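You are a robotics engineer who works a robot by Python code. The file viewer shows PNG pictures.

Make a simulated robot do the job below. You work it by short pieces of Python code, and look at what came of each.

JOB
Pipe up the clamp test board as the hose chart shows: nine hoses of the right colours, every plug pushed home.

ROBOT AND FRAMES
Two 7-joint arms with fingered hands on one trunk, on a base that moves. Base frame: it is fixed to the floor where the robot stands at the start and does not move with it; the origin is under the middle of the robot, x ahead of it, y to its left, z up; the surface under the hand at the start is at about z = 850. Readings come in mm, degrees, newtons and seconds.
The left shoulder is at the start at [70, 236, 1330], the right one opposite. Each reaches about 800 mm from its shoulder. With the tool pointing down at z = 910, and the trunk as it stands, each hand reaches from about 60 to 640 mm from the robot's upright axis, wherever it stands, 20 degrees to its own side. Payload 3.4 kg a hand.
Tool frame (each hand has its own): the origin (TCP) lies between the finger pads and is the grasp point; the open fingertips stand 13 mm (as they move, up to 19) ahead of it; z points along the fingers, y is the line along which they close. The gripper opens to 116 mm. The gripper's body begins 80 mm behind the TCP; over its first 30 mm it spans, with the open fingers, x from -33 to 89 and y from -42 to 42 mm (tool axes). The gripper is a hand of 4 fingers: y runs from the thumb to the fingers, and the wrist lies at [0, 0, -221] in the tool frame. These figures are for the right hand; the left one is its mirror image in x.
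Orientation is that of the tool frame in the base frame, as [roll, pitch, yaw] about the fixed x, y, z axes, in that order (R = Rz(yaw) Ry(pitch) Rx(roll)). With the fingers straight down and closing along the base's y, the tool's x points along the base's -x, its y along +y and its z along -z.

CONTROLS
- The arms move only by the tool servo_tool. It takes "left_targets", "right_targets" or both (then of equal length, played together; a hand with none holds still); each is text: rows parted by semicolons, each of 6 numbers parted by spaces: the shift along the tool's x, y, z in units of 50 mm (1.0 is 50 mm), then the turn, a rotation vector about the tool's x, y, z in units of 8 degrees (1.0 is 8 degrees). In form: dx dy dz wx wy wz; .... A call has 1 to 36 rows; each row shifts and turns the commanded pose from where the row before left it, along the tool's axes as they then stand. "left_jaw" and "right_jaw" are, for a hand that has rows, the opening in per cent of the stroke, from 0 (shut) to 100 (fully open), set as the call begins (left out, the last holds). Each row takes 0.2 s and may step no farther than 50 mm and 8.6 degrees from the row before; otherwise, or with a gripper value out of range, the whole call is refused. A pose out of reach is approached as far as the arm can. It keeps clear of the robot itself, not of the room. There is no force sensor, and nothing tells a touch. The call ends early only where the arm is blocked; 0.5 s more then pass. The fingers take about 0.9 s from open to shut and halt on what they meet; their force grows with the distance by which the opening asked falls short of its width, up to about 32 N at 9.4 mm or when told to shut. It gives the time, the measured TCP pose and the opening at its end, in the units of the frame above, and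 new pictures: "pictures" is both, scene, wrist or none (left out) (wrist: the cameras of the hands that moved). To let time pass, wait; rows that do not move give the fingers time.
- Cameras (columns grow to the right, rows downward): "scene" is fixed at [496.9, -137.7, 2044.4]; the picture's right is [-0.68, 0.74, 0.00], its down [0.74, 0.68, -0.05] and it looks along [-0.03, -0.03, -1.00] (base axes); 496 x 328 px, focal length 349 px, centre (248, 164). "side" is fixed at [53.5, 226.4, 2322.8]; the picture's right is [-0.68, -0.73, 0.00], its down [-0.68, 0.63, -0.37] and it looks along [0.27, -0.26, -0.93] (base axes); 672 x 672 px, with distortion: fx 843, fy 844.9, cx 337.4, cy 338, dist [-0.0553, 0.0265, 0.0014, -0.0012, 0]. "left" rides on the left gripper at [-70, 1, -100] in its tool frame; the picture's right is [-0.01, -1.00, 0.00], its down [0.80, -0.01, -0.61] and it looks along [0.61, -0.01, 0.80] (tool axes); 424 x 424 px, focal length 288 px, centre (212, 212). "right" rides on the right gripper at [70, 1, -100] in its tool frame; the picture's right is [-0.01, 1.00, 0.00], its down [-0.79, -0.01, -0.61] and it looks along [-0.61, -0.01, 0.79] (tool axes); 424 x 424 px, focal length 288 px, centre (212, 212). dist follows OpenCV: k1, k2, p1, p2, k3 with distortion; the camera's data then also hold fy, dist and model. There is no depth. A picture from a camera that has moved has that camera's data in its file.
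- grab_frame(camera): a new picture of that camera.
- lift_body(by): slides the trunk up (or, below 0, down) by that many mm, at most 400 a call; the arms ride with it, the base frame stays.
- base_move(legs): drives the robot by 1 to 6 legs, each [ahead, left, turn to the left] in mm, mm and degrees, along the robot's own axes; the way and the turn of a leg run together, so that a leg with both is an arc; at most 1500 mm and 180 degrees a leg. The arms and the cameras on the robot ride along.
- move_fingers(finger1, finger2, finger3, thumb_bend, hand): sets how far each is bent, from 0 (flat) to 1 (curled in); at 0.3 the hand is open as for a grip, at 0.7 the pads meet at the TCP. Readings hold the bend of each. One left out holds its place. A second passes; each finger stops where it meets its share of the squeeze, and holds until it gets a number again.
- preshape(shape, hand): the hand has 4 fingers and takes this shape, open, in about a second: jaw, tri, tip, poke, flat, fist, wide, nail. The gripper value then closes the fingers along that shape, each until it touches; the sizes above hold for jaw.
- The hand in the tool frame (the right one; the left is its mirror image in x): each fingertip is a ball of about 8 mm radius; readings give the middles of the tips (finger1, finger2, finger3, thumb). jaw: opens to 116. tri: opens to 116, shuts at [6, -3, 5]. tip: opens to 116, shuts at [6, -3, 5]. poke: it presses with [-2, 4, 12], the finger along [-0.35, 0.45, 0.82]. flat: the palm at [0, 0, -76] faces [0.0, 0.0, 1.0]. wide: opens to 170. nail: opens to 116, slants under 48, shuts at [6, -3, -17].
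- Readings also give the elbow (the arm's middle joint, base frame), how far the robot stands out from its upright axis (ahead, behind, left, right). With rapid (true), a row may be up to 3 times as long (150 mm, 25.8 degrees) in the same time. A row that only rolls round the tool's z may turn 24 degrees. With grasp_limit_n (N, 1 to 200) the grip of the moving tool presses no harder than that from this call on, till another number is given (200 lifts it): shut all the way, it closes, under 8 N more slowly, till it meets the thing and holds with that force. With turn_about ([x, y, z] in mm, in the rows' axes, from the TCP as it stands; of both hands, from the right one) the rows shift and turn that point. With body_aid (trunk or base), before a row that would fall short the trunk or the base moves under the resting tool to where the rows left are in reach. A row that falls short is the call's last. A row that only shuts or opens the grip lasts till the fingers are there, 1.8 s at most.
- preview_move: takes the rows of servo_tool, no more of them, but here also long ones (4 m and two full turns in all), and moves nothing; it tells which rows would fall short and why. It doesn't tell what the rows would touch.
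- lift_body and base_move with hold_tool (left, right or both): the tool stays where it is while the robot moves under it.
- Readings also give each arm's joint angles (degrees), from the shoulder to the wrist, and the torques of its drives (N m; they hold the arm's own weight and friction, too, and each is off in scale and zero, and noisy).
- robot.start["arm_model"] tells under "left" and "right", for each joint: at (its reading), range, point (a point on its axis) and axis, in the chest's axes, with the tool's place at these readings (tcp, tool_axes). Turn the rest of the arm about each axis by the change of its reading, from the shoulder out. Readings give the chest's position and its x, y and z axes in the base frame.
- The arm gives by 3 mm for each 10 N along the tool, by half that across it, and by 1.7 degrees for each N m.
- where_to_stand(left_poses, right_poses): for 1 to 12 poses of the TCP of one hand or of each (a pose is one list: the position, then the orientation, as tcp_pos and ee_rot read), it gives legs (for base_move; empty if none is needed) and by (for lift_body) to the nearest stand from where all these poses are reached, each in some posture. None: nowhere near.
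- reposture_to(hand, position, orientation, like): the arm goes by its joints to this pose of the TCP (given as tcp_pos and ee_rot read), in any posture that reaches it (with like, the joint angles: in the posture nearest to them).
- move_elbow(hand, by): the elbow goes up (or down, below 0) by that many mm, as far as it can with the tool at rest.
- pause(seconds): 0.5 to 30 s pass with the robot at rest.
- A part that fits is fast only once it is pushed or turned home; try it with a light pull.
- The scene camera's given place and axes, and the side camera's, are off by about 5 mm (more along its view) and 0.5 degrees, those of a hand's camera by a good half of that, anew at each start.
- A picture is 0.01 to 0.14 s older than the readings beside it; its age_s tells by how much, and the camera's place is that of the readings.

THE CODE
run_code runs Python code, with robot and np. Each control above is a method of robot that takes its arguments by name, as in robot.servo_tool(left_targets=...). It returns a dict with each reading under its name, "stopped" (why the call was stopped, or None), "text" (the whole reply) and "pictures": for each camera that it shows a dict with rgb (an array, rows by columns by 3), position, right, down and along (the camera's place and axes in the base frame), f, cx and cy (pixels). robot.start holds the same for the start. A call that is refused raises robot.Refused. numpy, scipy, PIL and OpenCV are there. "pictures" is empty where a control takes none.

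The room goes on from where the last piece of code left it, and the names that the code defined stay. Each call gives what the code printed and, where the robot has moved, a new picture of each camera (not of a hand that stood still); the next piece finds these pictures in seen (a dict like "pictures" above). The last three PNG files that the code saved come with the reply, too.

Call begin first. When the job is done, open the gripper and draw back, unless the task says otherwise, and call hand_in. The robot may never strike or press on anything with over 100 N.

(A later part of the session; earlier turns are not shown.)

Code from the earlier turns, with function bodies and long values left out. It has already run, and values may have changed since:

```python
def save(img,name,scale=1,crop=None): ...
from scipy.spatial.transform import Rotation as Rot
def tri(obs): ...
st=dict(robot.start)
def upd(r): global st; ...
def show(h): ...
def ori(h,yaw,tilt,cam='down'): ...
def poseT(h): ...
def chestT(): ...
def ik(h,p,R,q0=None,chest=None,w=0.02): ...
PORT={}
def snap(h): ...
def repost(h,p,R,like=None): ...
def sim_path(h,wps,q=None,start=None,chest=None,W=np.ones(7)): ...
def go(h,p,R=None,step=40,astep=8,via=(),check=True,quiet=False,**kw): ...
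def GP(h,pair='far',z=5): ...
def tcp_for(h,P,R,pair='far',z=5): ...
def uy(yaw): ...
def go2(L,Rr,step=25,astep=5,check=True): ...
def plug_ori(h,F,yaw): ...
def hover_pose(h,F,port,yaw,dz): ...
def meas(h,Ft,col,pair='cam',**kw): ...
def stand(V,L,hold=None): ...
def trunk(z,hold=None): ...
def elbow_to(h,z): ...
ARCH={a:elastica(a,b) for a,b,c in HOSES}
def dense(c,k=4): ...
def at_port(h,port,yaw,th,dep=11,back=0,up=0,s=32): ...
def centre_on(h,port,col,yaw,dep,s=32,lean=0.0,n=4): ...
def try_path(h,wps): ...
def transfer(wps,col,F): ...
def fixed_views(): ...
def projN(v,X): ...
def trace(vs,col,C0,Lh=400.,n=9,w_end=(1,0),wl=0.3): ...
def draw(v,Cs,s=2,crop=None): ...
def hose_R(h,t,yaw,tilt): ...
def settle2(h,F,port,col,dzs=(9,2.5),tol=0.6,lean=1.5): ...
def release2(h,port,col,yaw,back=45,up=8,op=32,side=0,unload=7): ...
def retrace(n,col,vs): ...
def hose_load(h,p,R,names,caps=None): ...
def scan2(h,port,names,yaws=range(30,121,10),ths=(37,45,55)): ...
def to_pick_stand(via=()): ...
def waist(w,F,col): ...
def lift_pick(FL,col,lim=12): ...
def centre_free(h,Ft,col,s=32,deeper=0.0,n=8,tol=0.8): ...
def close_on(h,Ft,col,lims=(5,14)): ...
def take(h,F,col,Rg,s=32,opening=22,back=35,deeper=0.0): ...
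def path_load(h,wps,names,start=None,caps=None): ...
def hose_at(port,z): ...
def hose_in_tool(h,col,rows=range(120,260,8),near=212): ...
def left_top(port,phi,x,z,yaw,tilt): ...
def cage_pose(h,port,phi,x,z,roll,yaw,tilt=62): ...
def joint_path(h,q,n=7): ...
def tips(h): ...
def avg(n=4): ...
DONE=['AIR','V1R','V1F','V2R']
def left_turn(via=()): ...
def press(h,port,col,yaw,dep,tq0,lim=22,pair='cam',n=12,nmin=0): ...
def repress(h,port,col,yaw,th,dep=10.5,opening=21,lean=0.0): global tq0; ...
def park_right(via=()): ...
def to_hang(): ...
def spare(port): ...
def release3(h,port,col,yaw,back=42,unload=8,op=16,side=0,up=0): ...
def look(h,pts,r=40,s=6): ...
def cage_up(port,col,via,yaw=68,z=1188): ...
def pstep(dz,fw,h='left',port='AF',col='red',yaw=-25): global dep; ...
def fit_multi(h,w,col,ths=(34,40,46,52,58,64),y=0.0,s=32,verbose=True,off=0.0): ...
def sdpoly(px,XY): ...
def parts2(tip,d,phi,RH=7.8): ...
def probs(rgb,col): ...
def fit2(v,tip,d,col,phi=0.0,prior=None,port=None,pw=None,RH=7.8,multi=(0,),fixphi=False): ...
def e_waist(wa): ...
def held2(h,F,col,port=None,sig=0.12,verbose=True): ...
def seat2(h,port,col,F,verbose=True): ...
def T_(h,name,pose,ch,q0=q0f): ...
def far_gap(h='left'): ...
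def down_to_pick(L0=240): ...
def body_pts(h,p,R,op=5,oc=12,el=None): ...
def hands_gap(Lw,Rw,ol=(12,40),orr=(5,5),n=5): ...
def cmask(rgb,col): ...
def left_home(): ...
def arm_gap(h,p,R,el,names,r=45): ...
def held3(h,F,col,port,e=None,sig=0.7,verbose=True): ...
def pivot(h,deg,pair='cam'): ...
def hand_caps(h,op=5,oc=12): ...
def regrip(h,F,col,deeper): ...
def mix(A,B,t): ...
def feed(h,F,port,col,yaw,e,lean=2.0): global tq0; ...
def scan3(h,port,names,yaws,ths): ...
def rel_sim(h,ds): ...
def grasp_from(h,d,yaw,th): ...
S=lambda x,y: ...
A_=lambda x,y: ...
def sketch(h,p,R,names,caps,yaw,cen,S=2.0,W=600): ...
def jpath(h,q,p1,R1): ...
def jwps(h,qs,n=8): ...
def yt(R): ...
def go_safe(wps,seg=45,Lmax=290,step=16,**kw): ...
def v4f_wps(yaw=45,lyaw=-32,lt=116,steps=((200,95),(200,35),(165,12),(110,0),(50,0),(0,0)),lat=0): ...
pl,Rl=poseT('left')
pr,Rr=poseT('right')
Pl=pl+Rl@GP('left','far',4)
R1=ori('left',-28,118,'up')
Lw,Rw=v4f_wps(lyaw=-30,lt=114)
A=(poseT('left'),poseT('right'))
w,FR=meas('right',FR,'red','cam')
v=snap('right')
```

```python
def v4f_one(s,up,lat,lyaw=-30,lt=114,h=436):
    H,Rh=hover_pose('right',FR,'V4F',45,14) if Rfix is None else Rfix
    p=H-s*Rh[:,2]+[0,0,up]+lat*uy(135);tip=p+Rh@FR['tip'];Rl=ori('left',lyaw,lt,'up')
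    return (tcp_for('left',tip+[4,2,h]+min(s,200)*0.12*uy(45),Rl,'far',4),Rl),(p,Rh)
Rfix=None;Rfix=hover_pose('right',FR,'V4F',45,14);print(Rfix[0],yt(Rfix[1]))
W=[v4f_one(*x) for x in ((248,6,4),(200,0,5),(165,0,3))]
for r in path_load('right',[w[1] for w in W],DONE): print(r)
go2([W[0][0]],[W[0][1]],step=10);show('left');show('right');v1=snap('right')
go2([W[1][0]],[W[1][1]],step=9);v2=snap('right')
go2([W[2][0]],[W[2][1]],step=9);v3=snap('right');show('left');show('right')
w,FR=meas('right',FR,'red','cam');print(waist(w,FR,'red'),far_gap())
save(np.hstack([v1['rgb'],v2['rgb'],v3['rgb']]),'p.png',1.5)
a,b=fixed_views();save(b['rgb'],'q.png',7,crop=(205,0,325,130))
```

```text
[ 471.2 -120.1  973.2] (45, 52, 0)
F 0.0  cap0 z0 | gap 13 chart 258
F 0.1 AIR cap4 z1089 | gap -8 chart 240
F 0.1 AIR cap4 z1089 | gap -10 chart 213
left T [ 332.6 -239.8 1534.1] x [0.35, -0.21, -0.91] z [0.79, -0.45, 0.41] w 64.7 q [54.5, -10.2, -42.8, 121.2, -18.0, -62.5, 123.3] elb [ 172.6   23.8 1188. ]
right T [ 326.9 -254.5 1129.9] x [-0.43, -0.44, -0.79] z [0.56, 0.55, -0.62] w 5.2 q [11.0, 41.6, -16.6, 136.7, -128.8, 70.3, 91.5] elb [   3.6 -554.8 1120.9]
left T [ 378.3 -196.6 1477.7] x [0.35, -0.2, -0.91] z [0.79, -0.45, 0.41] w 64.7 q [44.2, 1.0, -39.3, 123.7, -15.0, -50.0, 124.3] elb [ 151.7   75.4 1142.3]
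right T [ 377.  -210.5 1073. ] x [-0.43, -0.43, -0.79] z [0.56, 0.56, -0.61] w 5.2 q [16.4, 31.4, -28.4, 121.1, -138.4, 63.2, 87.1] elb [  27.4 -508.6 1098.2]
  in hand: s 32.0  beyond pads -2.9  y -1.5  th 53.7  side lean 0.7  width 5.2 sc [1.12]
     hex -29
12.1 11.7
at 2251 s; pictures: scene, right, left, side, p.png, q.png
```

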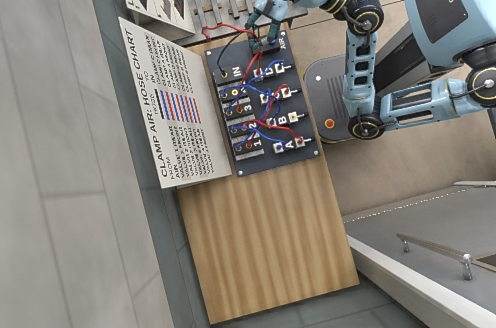

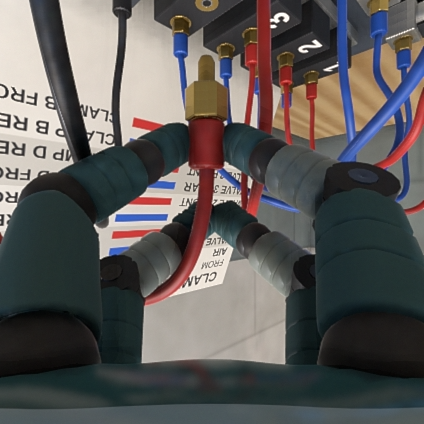

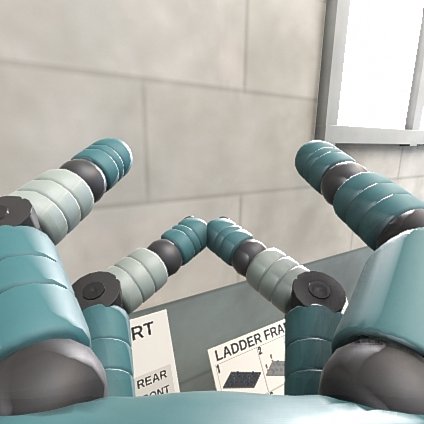

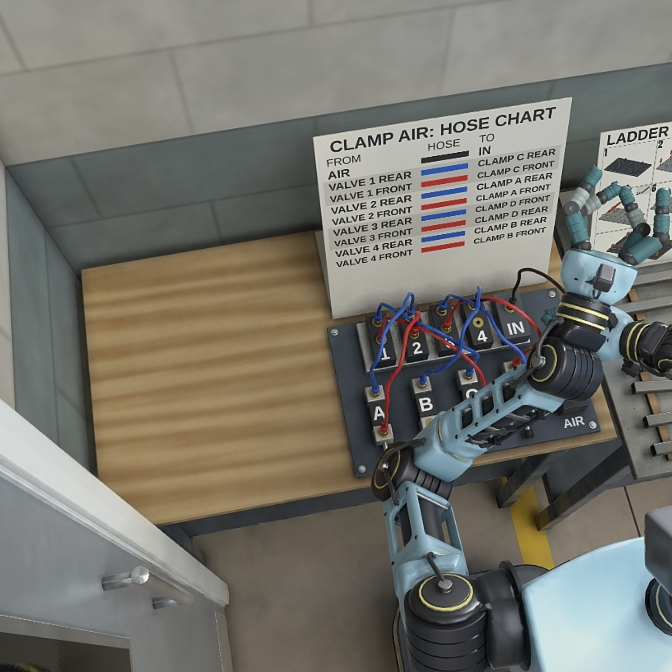

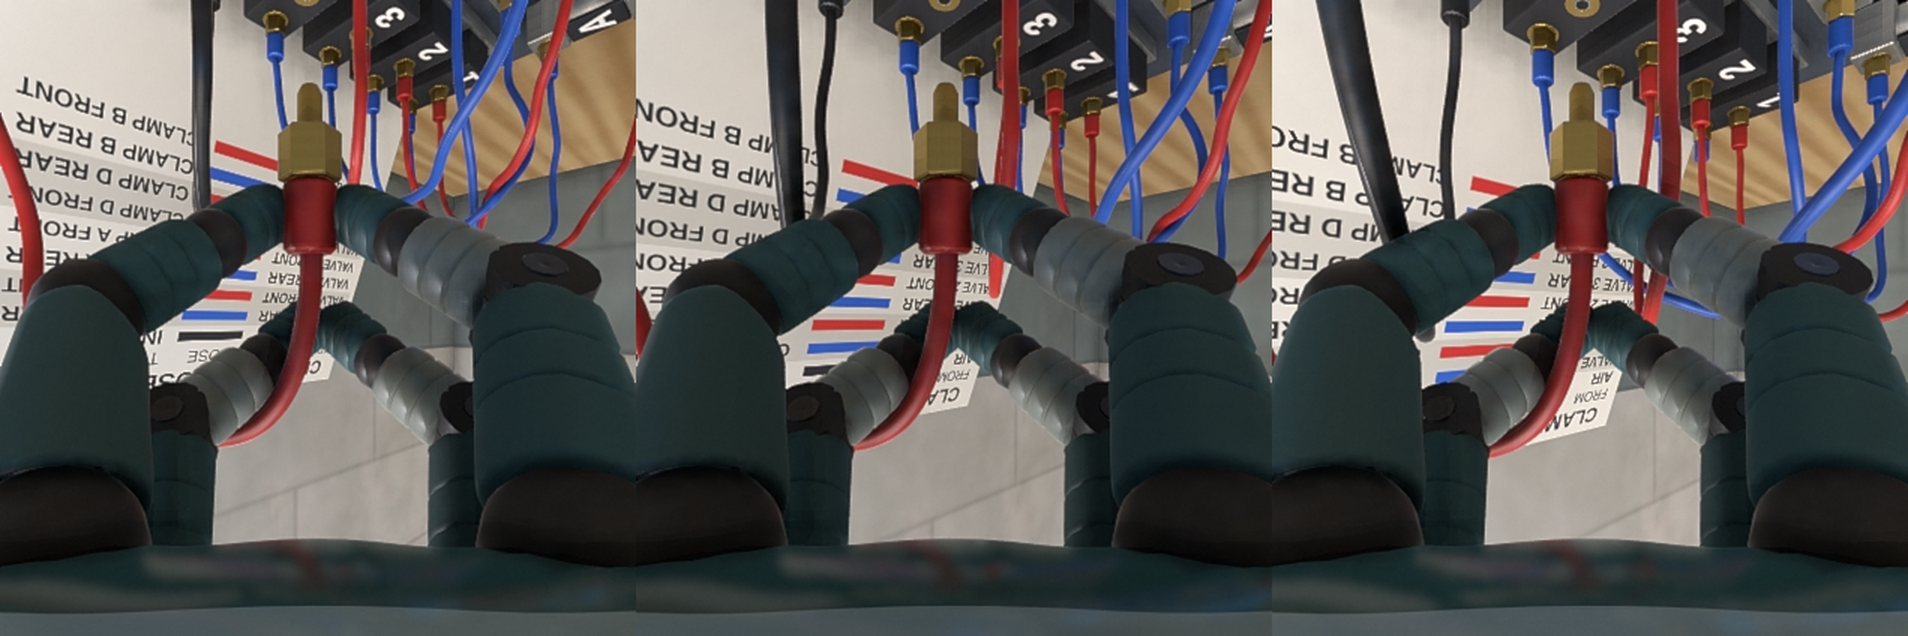

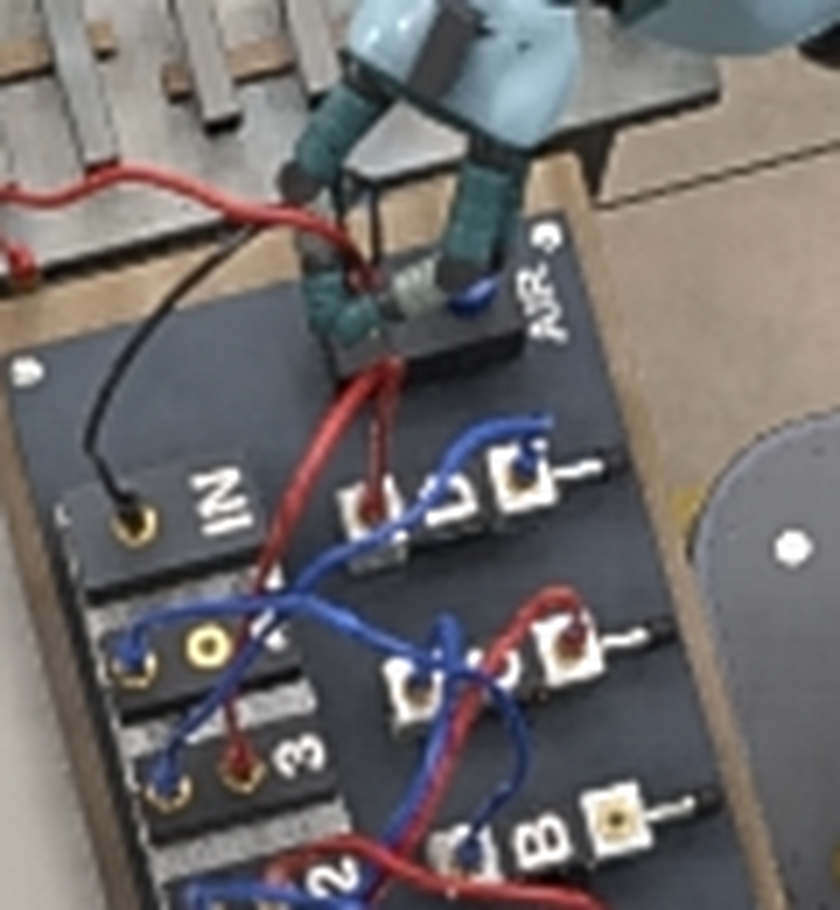

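```python
go('right',*W[0][1],step=9);show('right');w,FR=meas('right',FR,'red','cam');print(waist(w,FR,'red'))
go_safe([([400,40,1480],ori('left',-22,108,'up'))],seg=120,step=25,left_jaw=38,grasp_limit_n=200);show('left')
a,b=fixed_views();save(a['rgb'],'p.png',5,crop=(460,180,672,450));save(b['rgb'],'q.png',7,crop=(170,0,320,110))
```

```text
right T [ 330.3 -257.  1132.2] x [-0.43, -0.44, -0.79] z [0.56, 0.56, -0.61] w 5.2 q [11.6, 41.3, -16.3, 135.9, -128.0, 70.3, 90.9] elb [   2.4 -551.4 1121.5]
  in hand: s 31.7  beyond pads -3.6  y -1.5  th 53.4  side lean 0.7  width 5.2 sc [1.13]
     hex -29
12.1
   elbow [ 142.  169. 1141.] q [42, 19, -24, 134, 5, -53, 121]
   elbow [ 101.  257. 1160.] q [36, 37, -6, 135, 27, -49, 118]
left T [ 401.4   37.1 1479.9] x [0.29, -0.12, -0.95] z [0.88, -0.36, 0.31] w 43.9 q [35.7, 36.8, -5.9, 135.1, 26.6, -48.7, 118.5] elb [ 100.8  257.4 1160.2]
at 2258 s; pictures: scene, right, left, side, p.png, q.png
```

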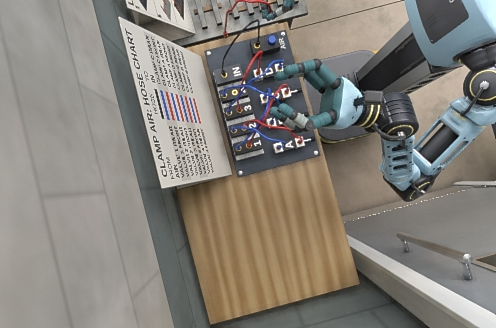

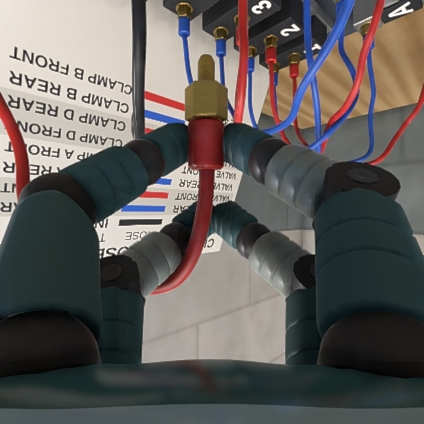

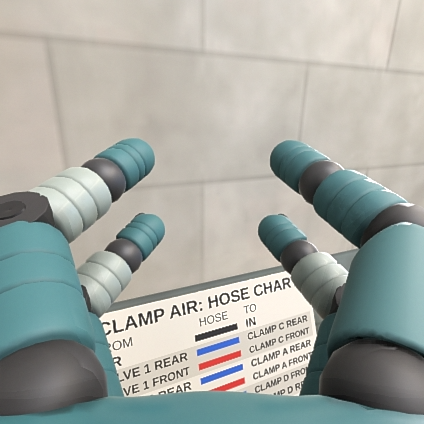

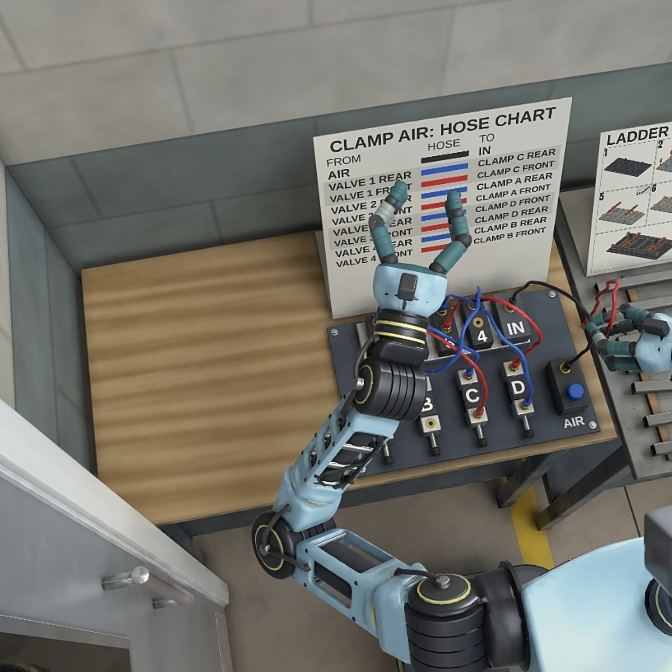

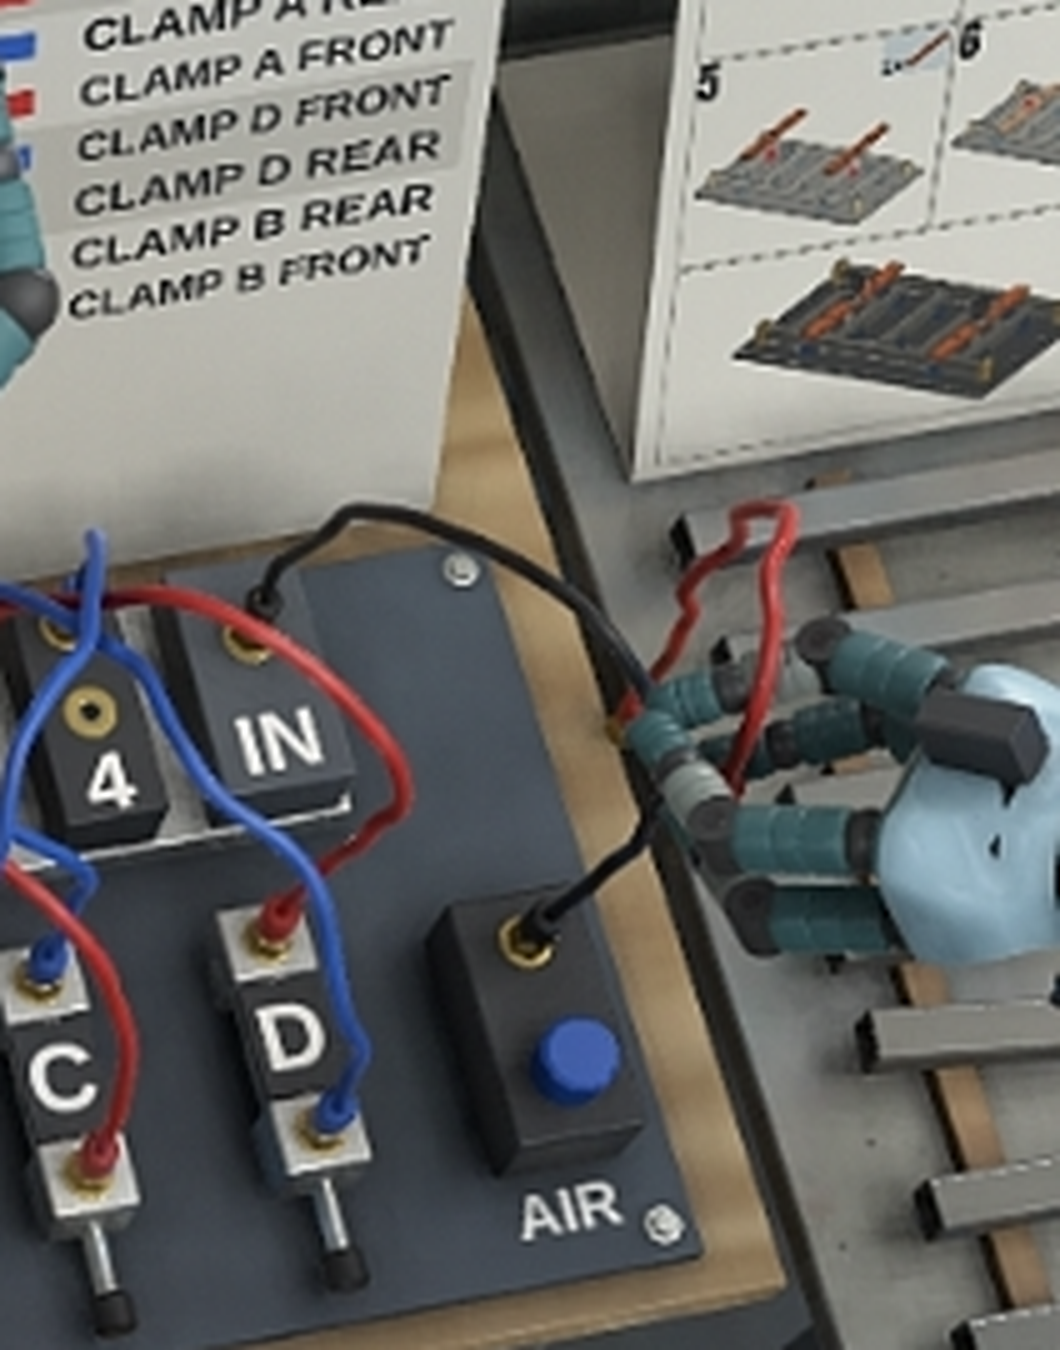

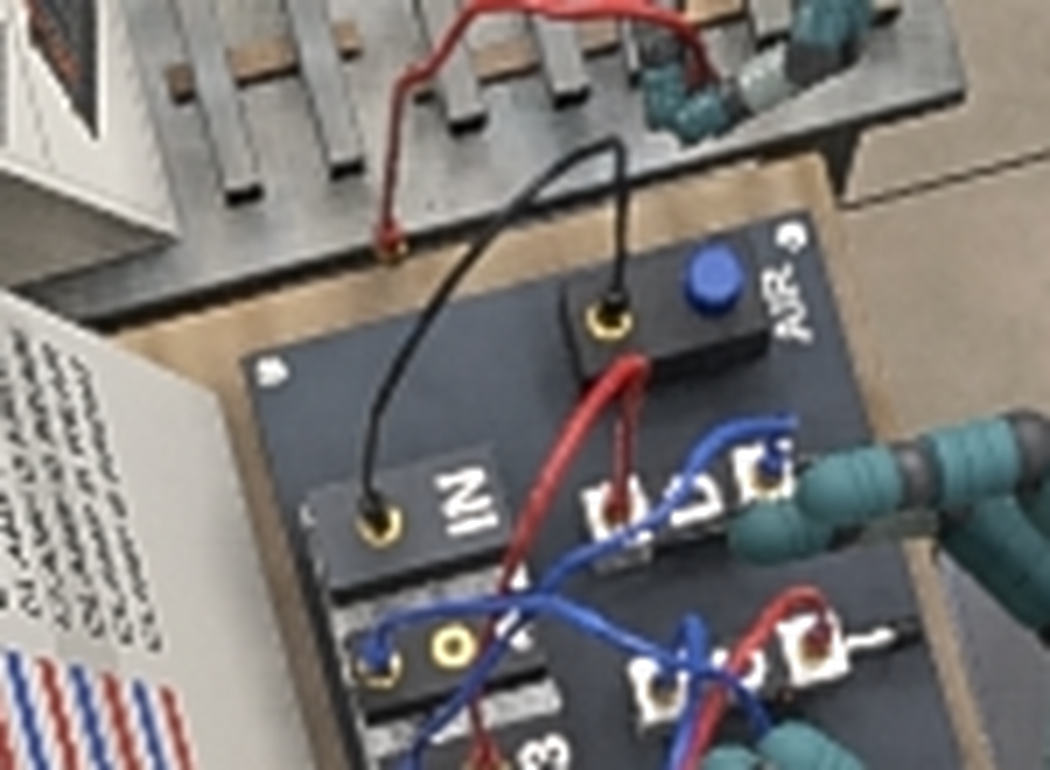

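```python
trunk(1420);show('right');show('left');w,FR=meas('right',FR,'red','cam');print(waist(w,FR,'red'))
go_safe([([460,150,1380],ori('left',-5,85,'up')),([480,185,1220],ori('left',0,68,'up'))],seg=70,step=25)
q,e,el=ik('left',[470,195,1190],ori('left',0,60),q0=[-5,15,0,115,0,-40,-80]);print(np.round(q),e,el);assert e<1
repost('left',[470,195,1190],ori('left',0,60),q)
```

```text
right T [ 329.9 -253.  1229. ] x [-0.43, -0.44, -0.79] z [0.56, 0.56, -0.61] w 5.2 q [11.7, 41.8, -16.5, 136.0, -127.8, 70.0, 91.2] elb [   6.6 -555.9 1217.1]
left T [ 400.3   36.3 1578.2] x [0.29, -0.12, -0.95] z [0.88, -0.36, 0.31] w 43.9 q [36.4, 37.8, -6.3, 135.1, 26.6, -48.7, 119.6] elb [  99.8  257.3 1260.9]
  in hand: s 31.6  beyond pads -3.9  y -1.5  th 53.7  side lean 0.7  width 5.2 sc [1.15]
     hex -29
12.3
   elbow [  75.  264. 1246.] q [28, 40, -3, 136, 27, -50, 119]
   elbow [  39.  275. 1239.] q [19, 42, 1, 135, 25, -48, 118]
   elbow [  22.  276. 1231.] q [13, 42, 2, 133, 22, -49, 118]
   elbow [   9.  272. 1224.] q [10, 41, 3, 128, 20, -49, 116]
   elbow [  -1.  277. 1225.] q [6, 42, 2, 126, 20, -48, 117]
   elbow [  -7.  267. 1213.] q [5, 40, -1, 121, 18, -49, 116]
   elbow [  -6.  269. 1215.] q [5, 40, -3, 115, 19, -47, 115]
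[  6.  25.   6. 113.  22. -59. -84.] 0.007479078285941764 [  -0.9  211.5 1179.4]
left T [ 469.1  195.8 1190.3] x [0.5, 0.0, 0.86] z [0.86, -0.0, -0.5] w 43.9 q [4.6, 38.0, -0.8, 113.4, 24.0, -54.6, -71.0] elb [  -5.6  258.9 1208.9]
at 2273 s; pictures: scene, right, left, side
```

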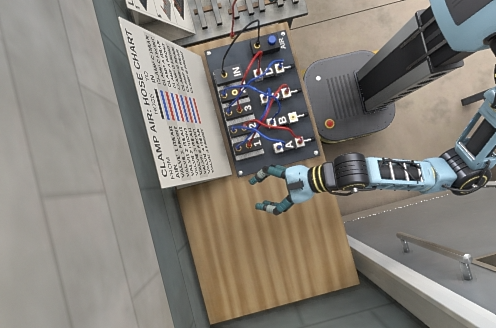

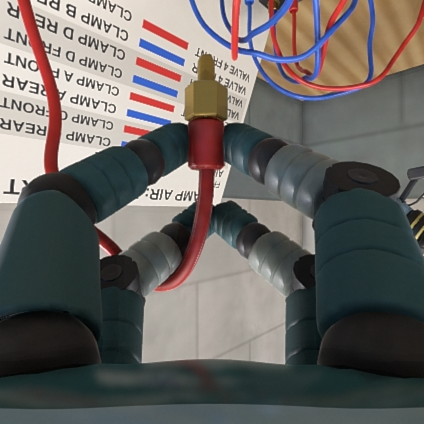

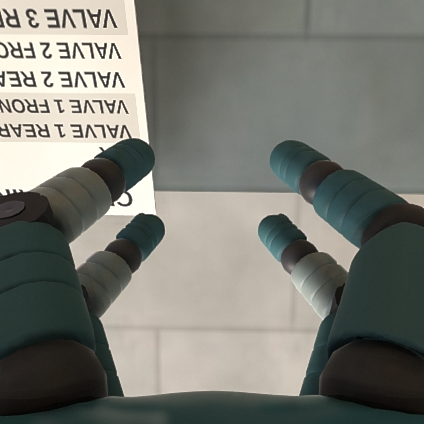

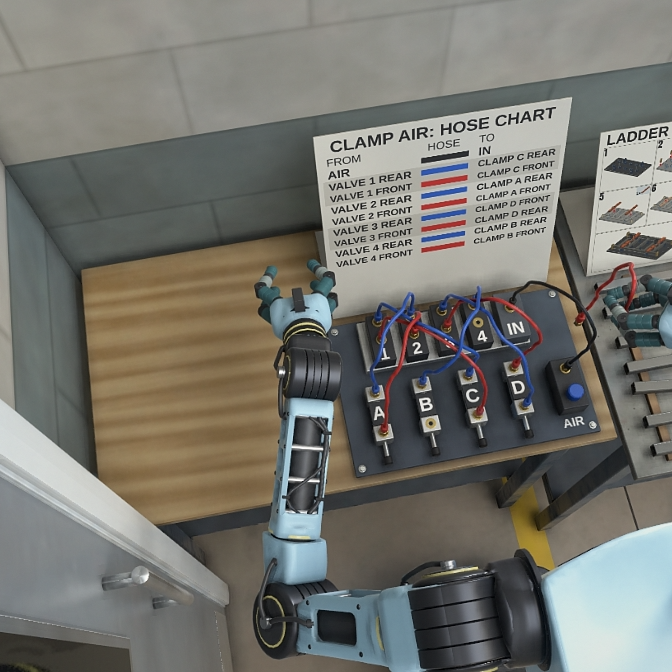

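```python
def lean_pose(P,yaw,fw,lf,R0=None):
    "pinch at P; the plug's top leans fw degrees ahead and lf degrees to the left"
    R=plug_ori('right',FR,yaw);rv=np.radians(fw)*uy(yaw+90)-np.radians(lf)*uy(yaw);R=Rot.from_rotvec(rv).as_matrix()@R
    return tcp_for('right',P,R,'cam',4),R
P0=np.array([372,-140,1415.])
seq=[lean_pose([345,-255,1330],45,0,0),lean_pose([360,-220,1415],45,0,0),lean_pose(P0,45,18,0),lean_pose(P0,45,20,25),lean_pose(P0,45,5,40),lean_pose(P0,45,0,0)]
print([np.round(s[1]@-FR['d'],2).tolist() for s in seq])
for dz in (0,60):
    q,e,el=ik('right',*poseT('right'),q0=np.array(st['right_joint angles'])+[dz/3,dz/3,-dz/2,0,0,-dz/4,0]);o=sim_path('right',seq,q=q)
    print([(np.round(q).astype(int).tolist()) for q,e,_ in o][::4],np.round(o[-1][1]),max(x[2] for x in o))
```

```text
[[0.0, -0.0, 1.0], [0.0, -0.0, 1.0], [0.22, 0.22, 0.95], [-0.06, 0.53, 0.85], [-0.4, 0.51, 0.76], [0.0, -0.0, 1.0]]
[[15, 41, -17, 135, -127, 72, 92], [29, 38, -17, 134, -121, 81, 97], [44, 34, -20, 129, -118, 89, 101], [58, 27, -24, 121, -117, 95, 105], [74, 14, -37, 102, -119, 104, 109], [81, 10, -46, 99, -124, 108, 106], [84, 11, -53, 106, -131, 107, 103], [80, 18, -59, 120, -144, 99, 102], [75, 19, -50, 118, -136, 95, 107], [70, 20, -42, 115, -128, 92, 111]] [ 189. -458. 1341.] 4.5600829327791976e-06
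[[33, 62, -38, 135, -121, 54, 106], [44, 58, -35, 134, -113, 63, 106], [56, 51, -35, 129, -109, 73, 108], [69, 42, -37, 121, -107, 81, 111], [83, 23, -49, 102, -108, 94, 114], [90, 17, -56, 99, -113, 98, 111], [93, 17, -63, 106, -121, 99, 109], [91, 23, -68, 120, -136, 92, 110], [86, 26, -60, 118, -127, 87, 114], [81, 29, -53, 115, -119, 82, 117]] [ 183. -498. 1387.] 5.190143363356723e-06
at 2273 s; pictures: none, as the robot has not moved
```

```python
go('right',*seq[0],step=14);elbow_to('right',st['right_elbow'][2]+50);go('right',*seq[1],step=14);show('right')
upd(robot.pause(seconds=1));a,b=fixed_views();ims=[a['rgb']]
go('right',*seq[2],step=10,astep=3);show('right');upd(robot.pause(seconds=1))
w,FR=meas('right',FR,'red','cam');print(waist(w,FR,'red'));save(a['rgb'],'p.png',2,crop=(340,150,672,480))
```

```text
right T [ 362.5 -212.8 1431.4] x [-0.41, -0.43, -0.8] z [0.57, 0.56, -0.59] w 5.2 q [65.7, 38.0, -32.7, 122.1, -109.7, 85.9, 110.3] elb [ 152.5 -538.5 1349.1]
right T [ 384.  -130.1 1430. ] x [-0.57, -0.58, -0.58] z [0.42, 0.41, -0.81] w 5.2 q [84.5, 16.3, -47.7, 96.4, -110.0, 99.2, 113.0] elb [ 203.5 -438.1 1412.3]
  in hand: s 31.6  beyond pads -4.4  y -1.6  th 53.2  side lean 0.8  width 5.2 sc [0.91]
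     hex -28
12.1
at 2286 s; pictures: scene, right, side, p.png
```

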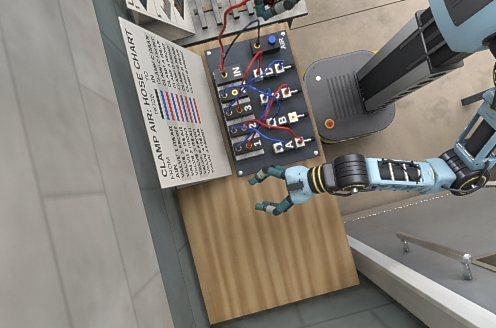

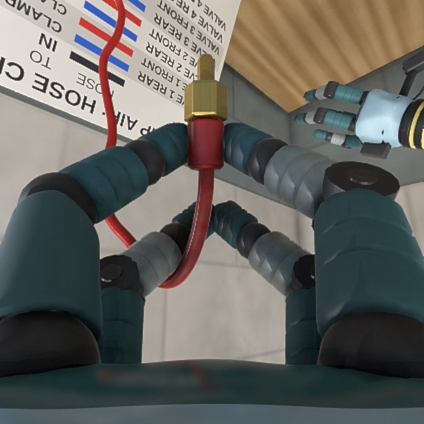

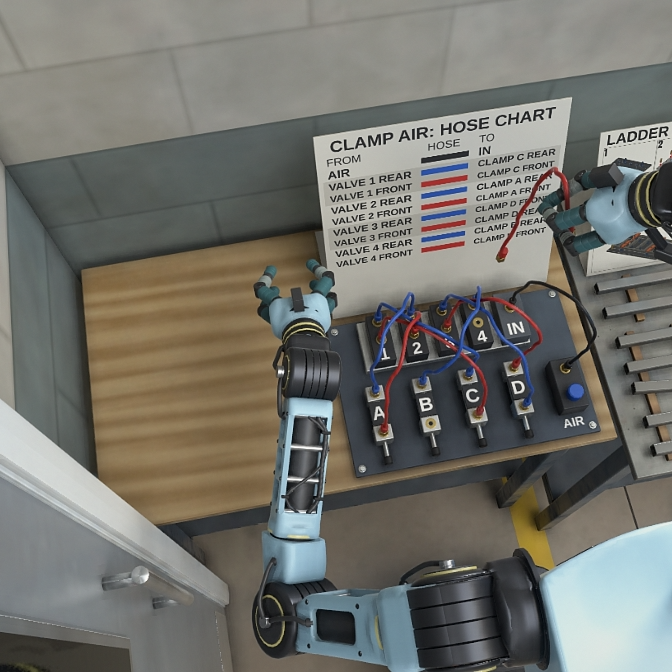

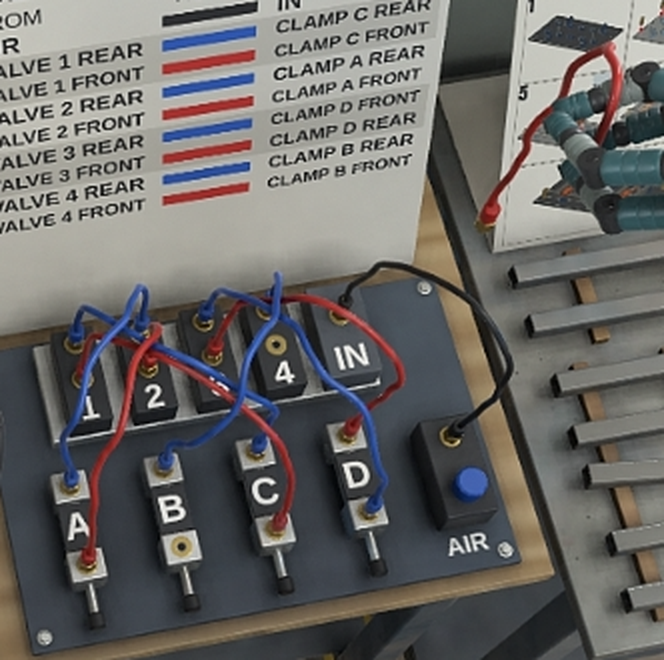

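```python
go('right',*seq[3],step=10,astep=2.5);upd(robot.pause(seconds=1.5));show('right');v1=snap('right');a,b=fixed_views()
save(v1['rgb'],'p.png',2)
```

```text
right T [ 376.7 -126.  1426.7] x [-0.38, -0.79, -0.48] z [0.61, 0.17, -0.77] w 5.2 q [94.5, 15.5, -61.5, 101.6, -117.2, 101.6, 108.4] elb [ 206.5 -428.4 1450.3]
at 2295 s; pictures: scene, right, side, p.png
```

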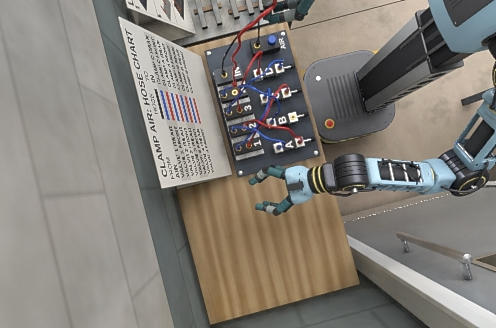

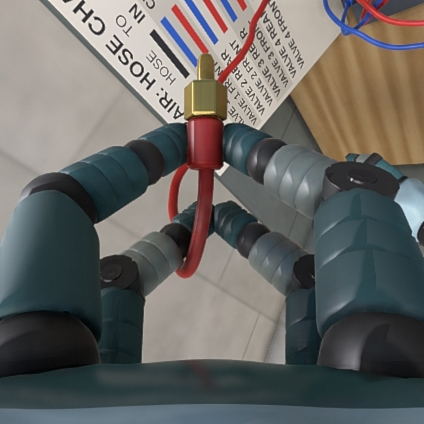

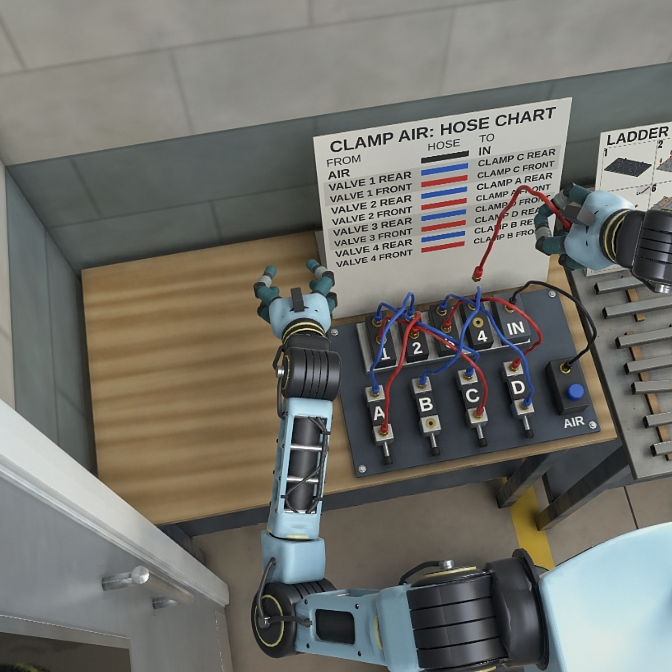

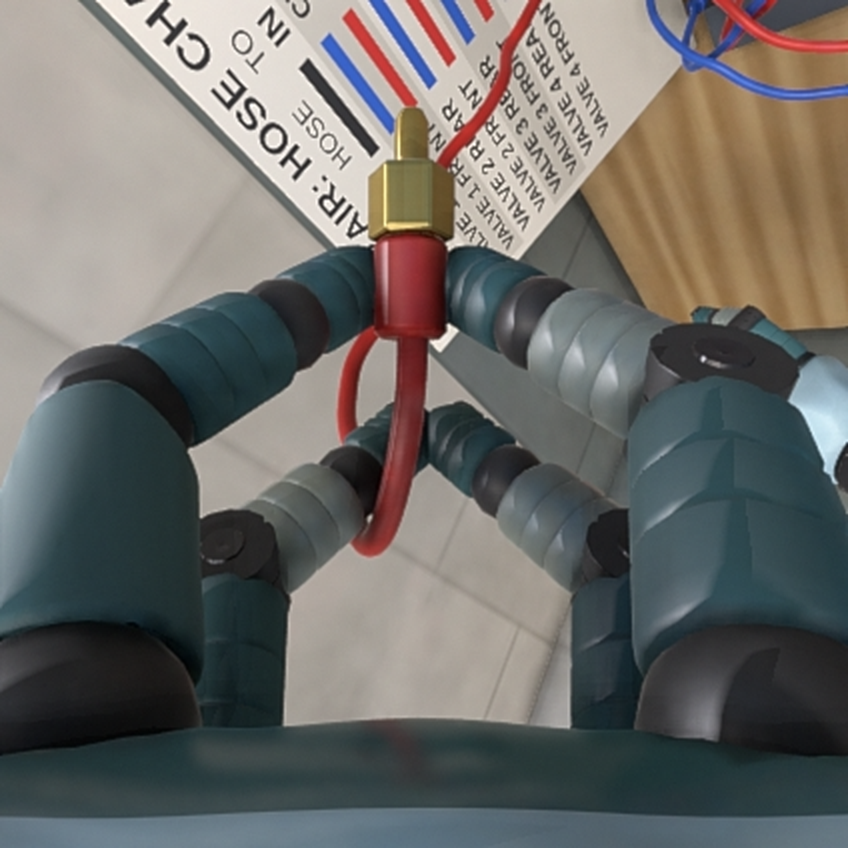

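```python
P1=P0+[0,0,25];ims=[]
for fw,lf in ((10,42),(0,55)):
    wp=lean_pose(P1,45,fw,lf);o=sim_path('right',[wp]);print(np.round(o[-1][0]),np.round(o[-1][1]))
    go('right',*wp,step=10,astep=3);upd(robot.pause(seconds=1));ims.append(snap('right')['rgb'])
show('right');save(np.hstack(ims),'p.png',2)
```

```text
[  97.   19.  -67.  113. -130.   98.  106.] [ 201. -445. 1462.]
[  96.   24.  -74.  124. -145.   92.  107.] [ 196. -467. 1454.]
right T [ 367.4 -124.2 1449.5] x [0.04, -0.89, -0.45] z [0.91, 0.22, -0.34] w 0.0 q [96.3, 23.7, -73.2, 124.0, -144.4, 93.1, 106.6] elb [ 195.8 -467.5 1455.4]
at 2301 s; pictures: scene, right, side, p.png
```

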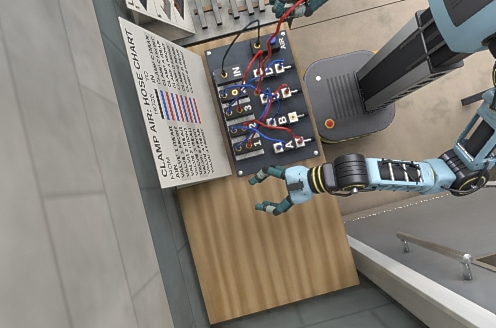

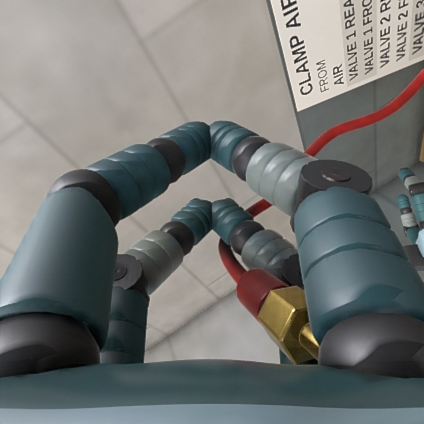

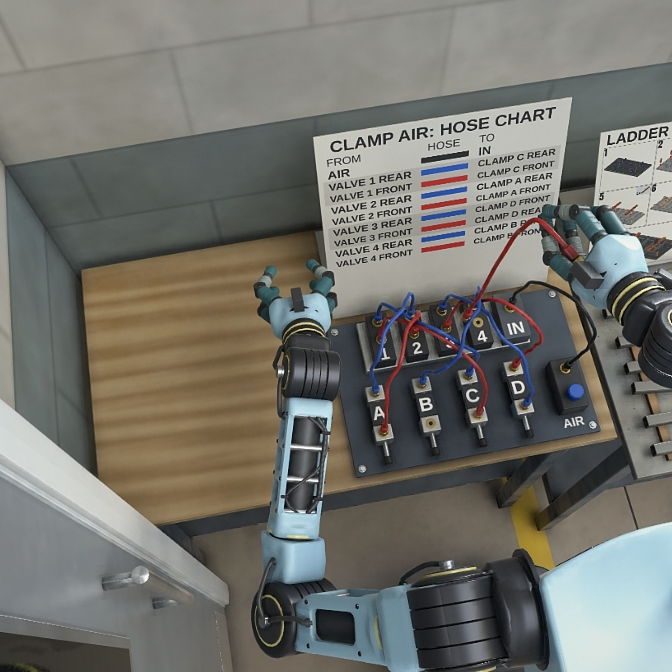

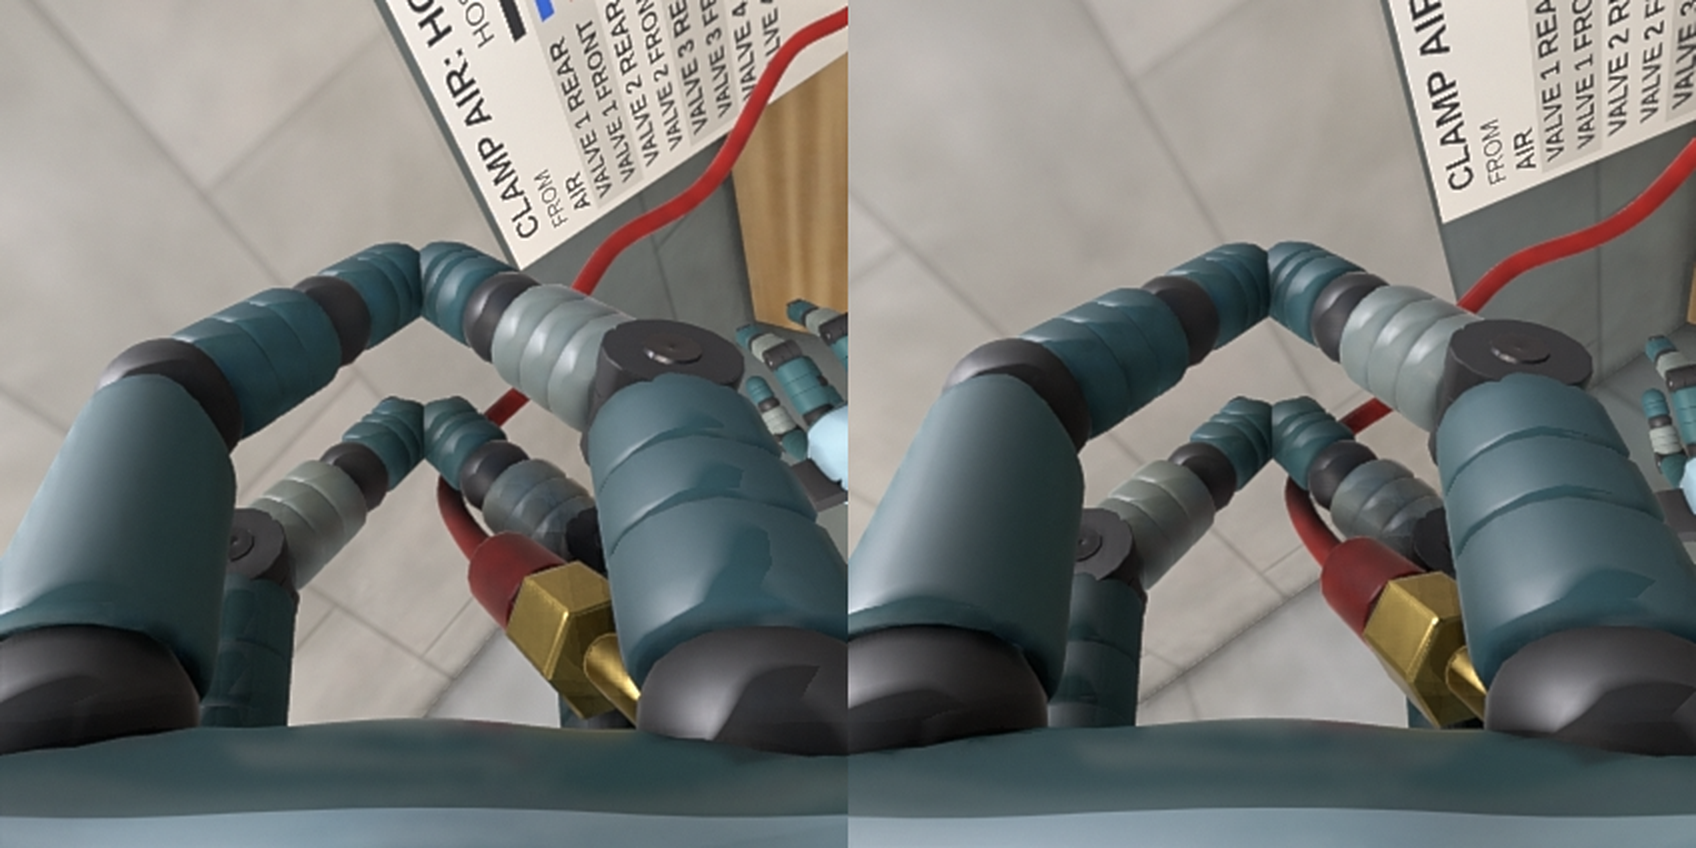

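```python
a,b=fixed_views();save(a['rgb'],'p.png',7,crop=(430,200,600,360));save(b['rgb'],'q.png',9,crop=(220,0,320,120));print(st['right_fingertips'],st['right_bend'])
```

```text
[[18.7, 5.3, 6.3], [-19.2, 6.4, 6.1], [-18.8, -3.2, 6.2], [19.2, -5.5, 5.3]] [0.71, 0.71, 0.71, 0.7]
at 2303 s; pictures: p.png, q.png
```

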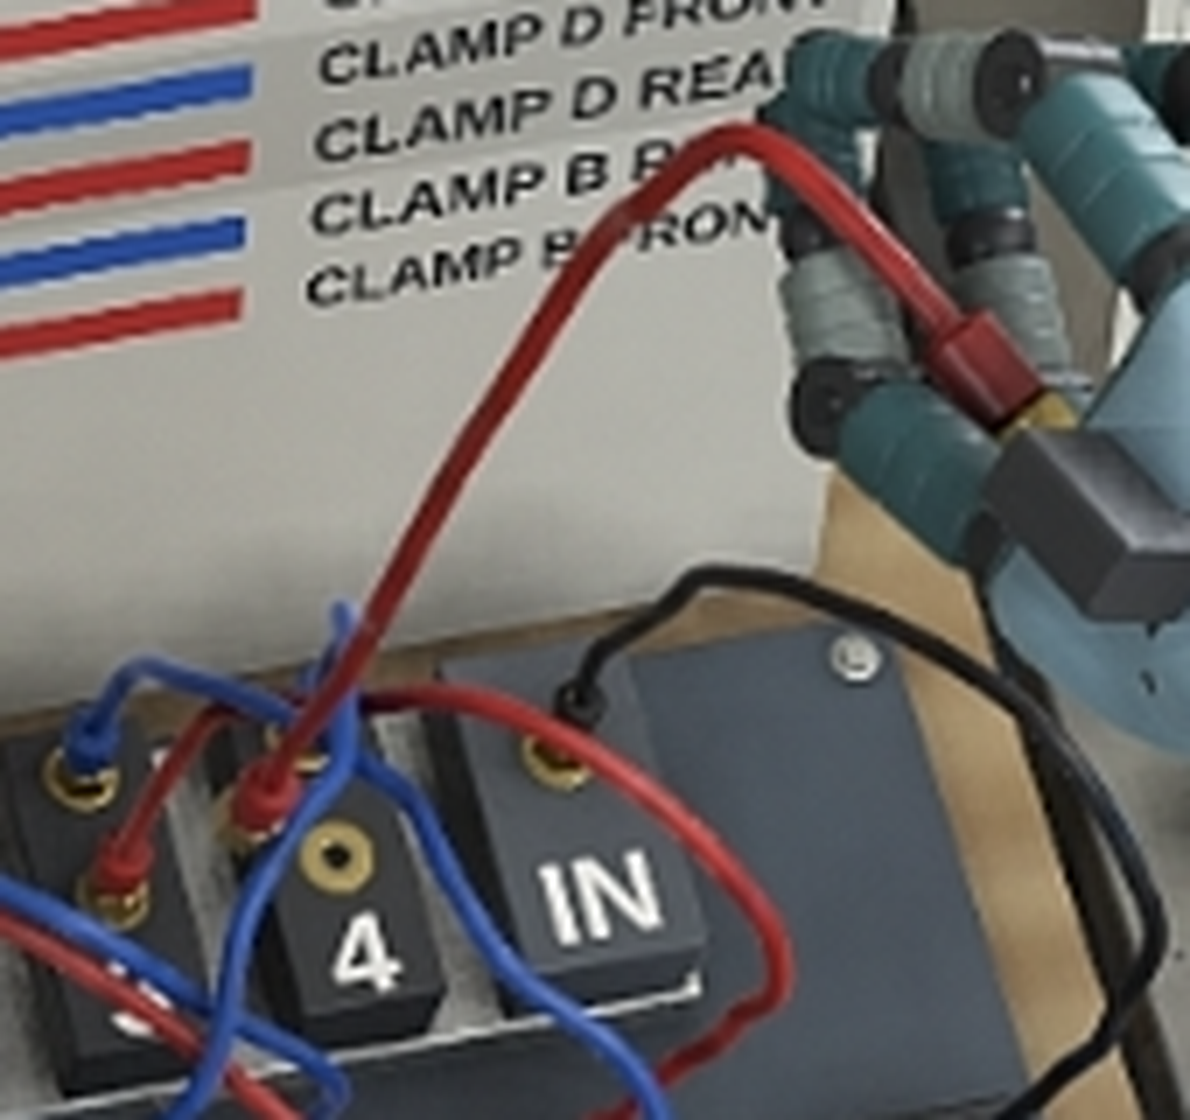

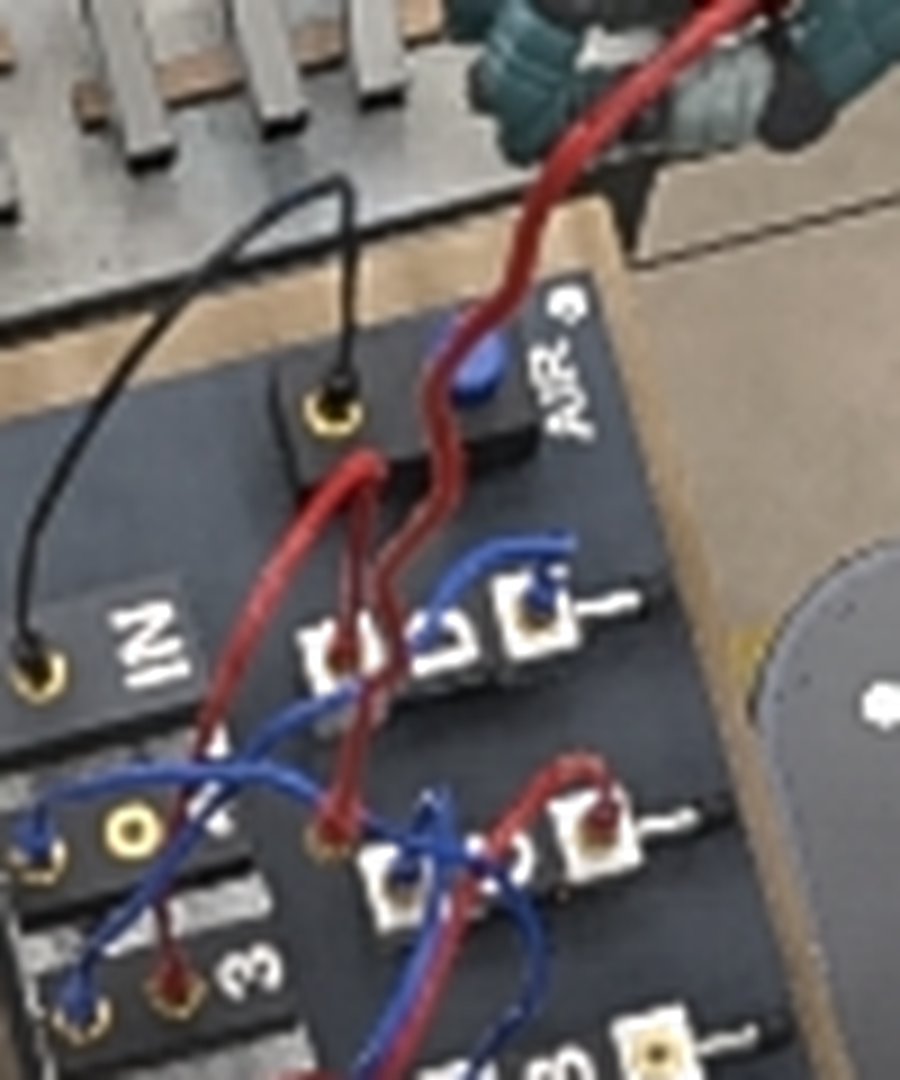

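```python
t=tri([(a,430+262/7,200+795/7),(b,220+338/9,820/9)]);print(t)
p,R=poseT('right');print(np.round(sim_path('right',[(p+[10,20,80],R)])[-1][0]))
go('right',p+[10,20,80],R,via=[(p+[0,0,4],R),(p+[0,0,50],R)],step=5);show('right');v=snap('right')
hang=t[0]+[10,20,80]-[0,0,40];print(hang)
R1=ori('left',-35,45);p1=tcp_for('left',hang+[0,0,45]-110*uy(-35),R1,'cam')
print(path_load('left',[(p1,R1)],DONE,caps=hand_caps('left',30,30)),hands_gap([(p1,R1)],[poseT('right')]))
go_safe([(p1,R1)],seg=70,step=22);show('left');v1=snap('left');save(np.hstack([v['rgb'],v1['rgb']]),'p.png',2)
```

```text
(array([ 408. ,  -69.8, 1101.3]), [0.0, 0.0])
[ 104.   17.  -67.  111. -137.   93.   99.]
right T [ 377.1 -102.8 1531.4] x [0.04, -0.89, -0.45] z [0.92, 0.21, -0.34] w 0.0 q [103.7, 16.6, -67.1, 111.4, -137.5, 94.0, 99.6] elb [ 197.7 -436.6 1495.6]
[ 418.   -49.8 1141.3]
['F 0.0  cap0 z0 | gap 87 chart 174'] [207]
   elbow [ -20.  276. 1221.] q [2, 42, -2, 121, 30, -58, -73]
   elbow [ -26.  282. 1226.] q [0, 44, -4, 128, 37, -63, -76]
   elbow [ -15.  289. 1231.] q [2, 46, -8, 134, 42, -68, -78]
   elbow [   0.  281. 1228.] q [8, 45, -14, 137, 46, -75, -78]
left T [ 336.4    7.4 1202.6] x [0.59, -0.4, 0.7] z [0.57, -0.41, -0.71] w 43.9 q [8.2, 44.9, -14.3, 136.7, 45.6, -75.1, -78.5] elb [   0.1  281.4 1227.7]
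at 2315 s; pictures: scene, right, left, side, p.png
```

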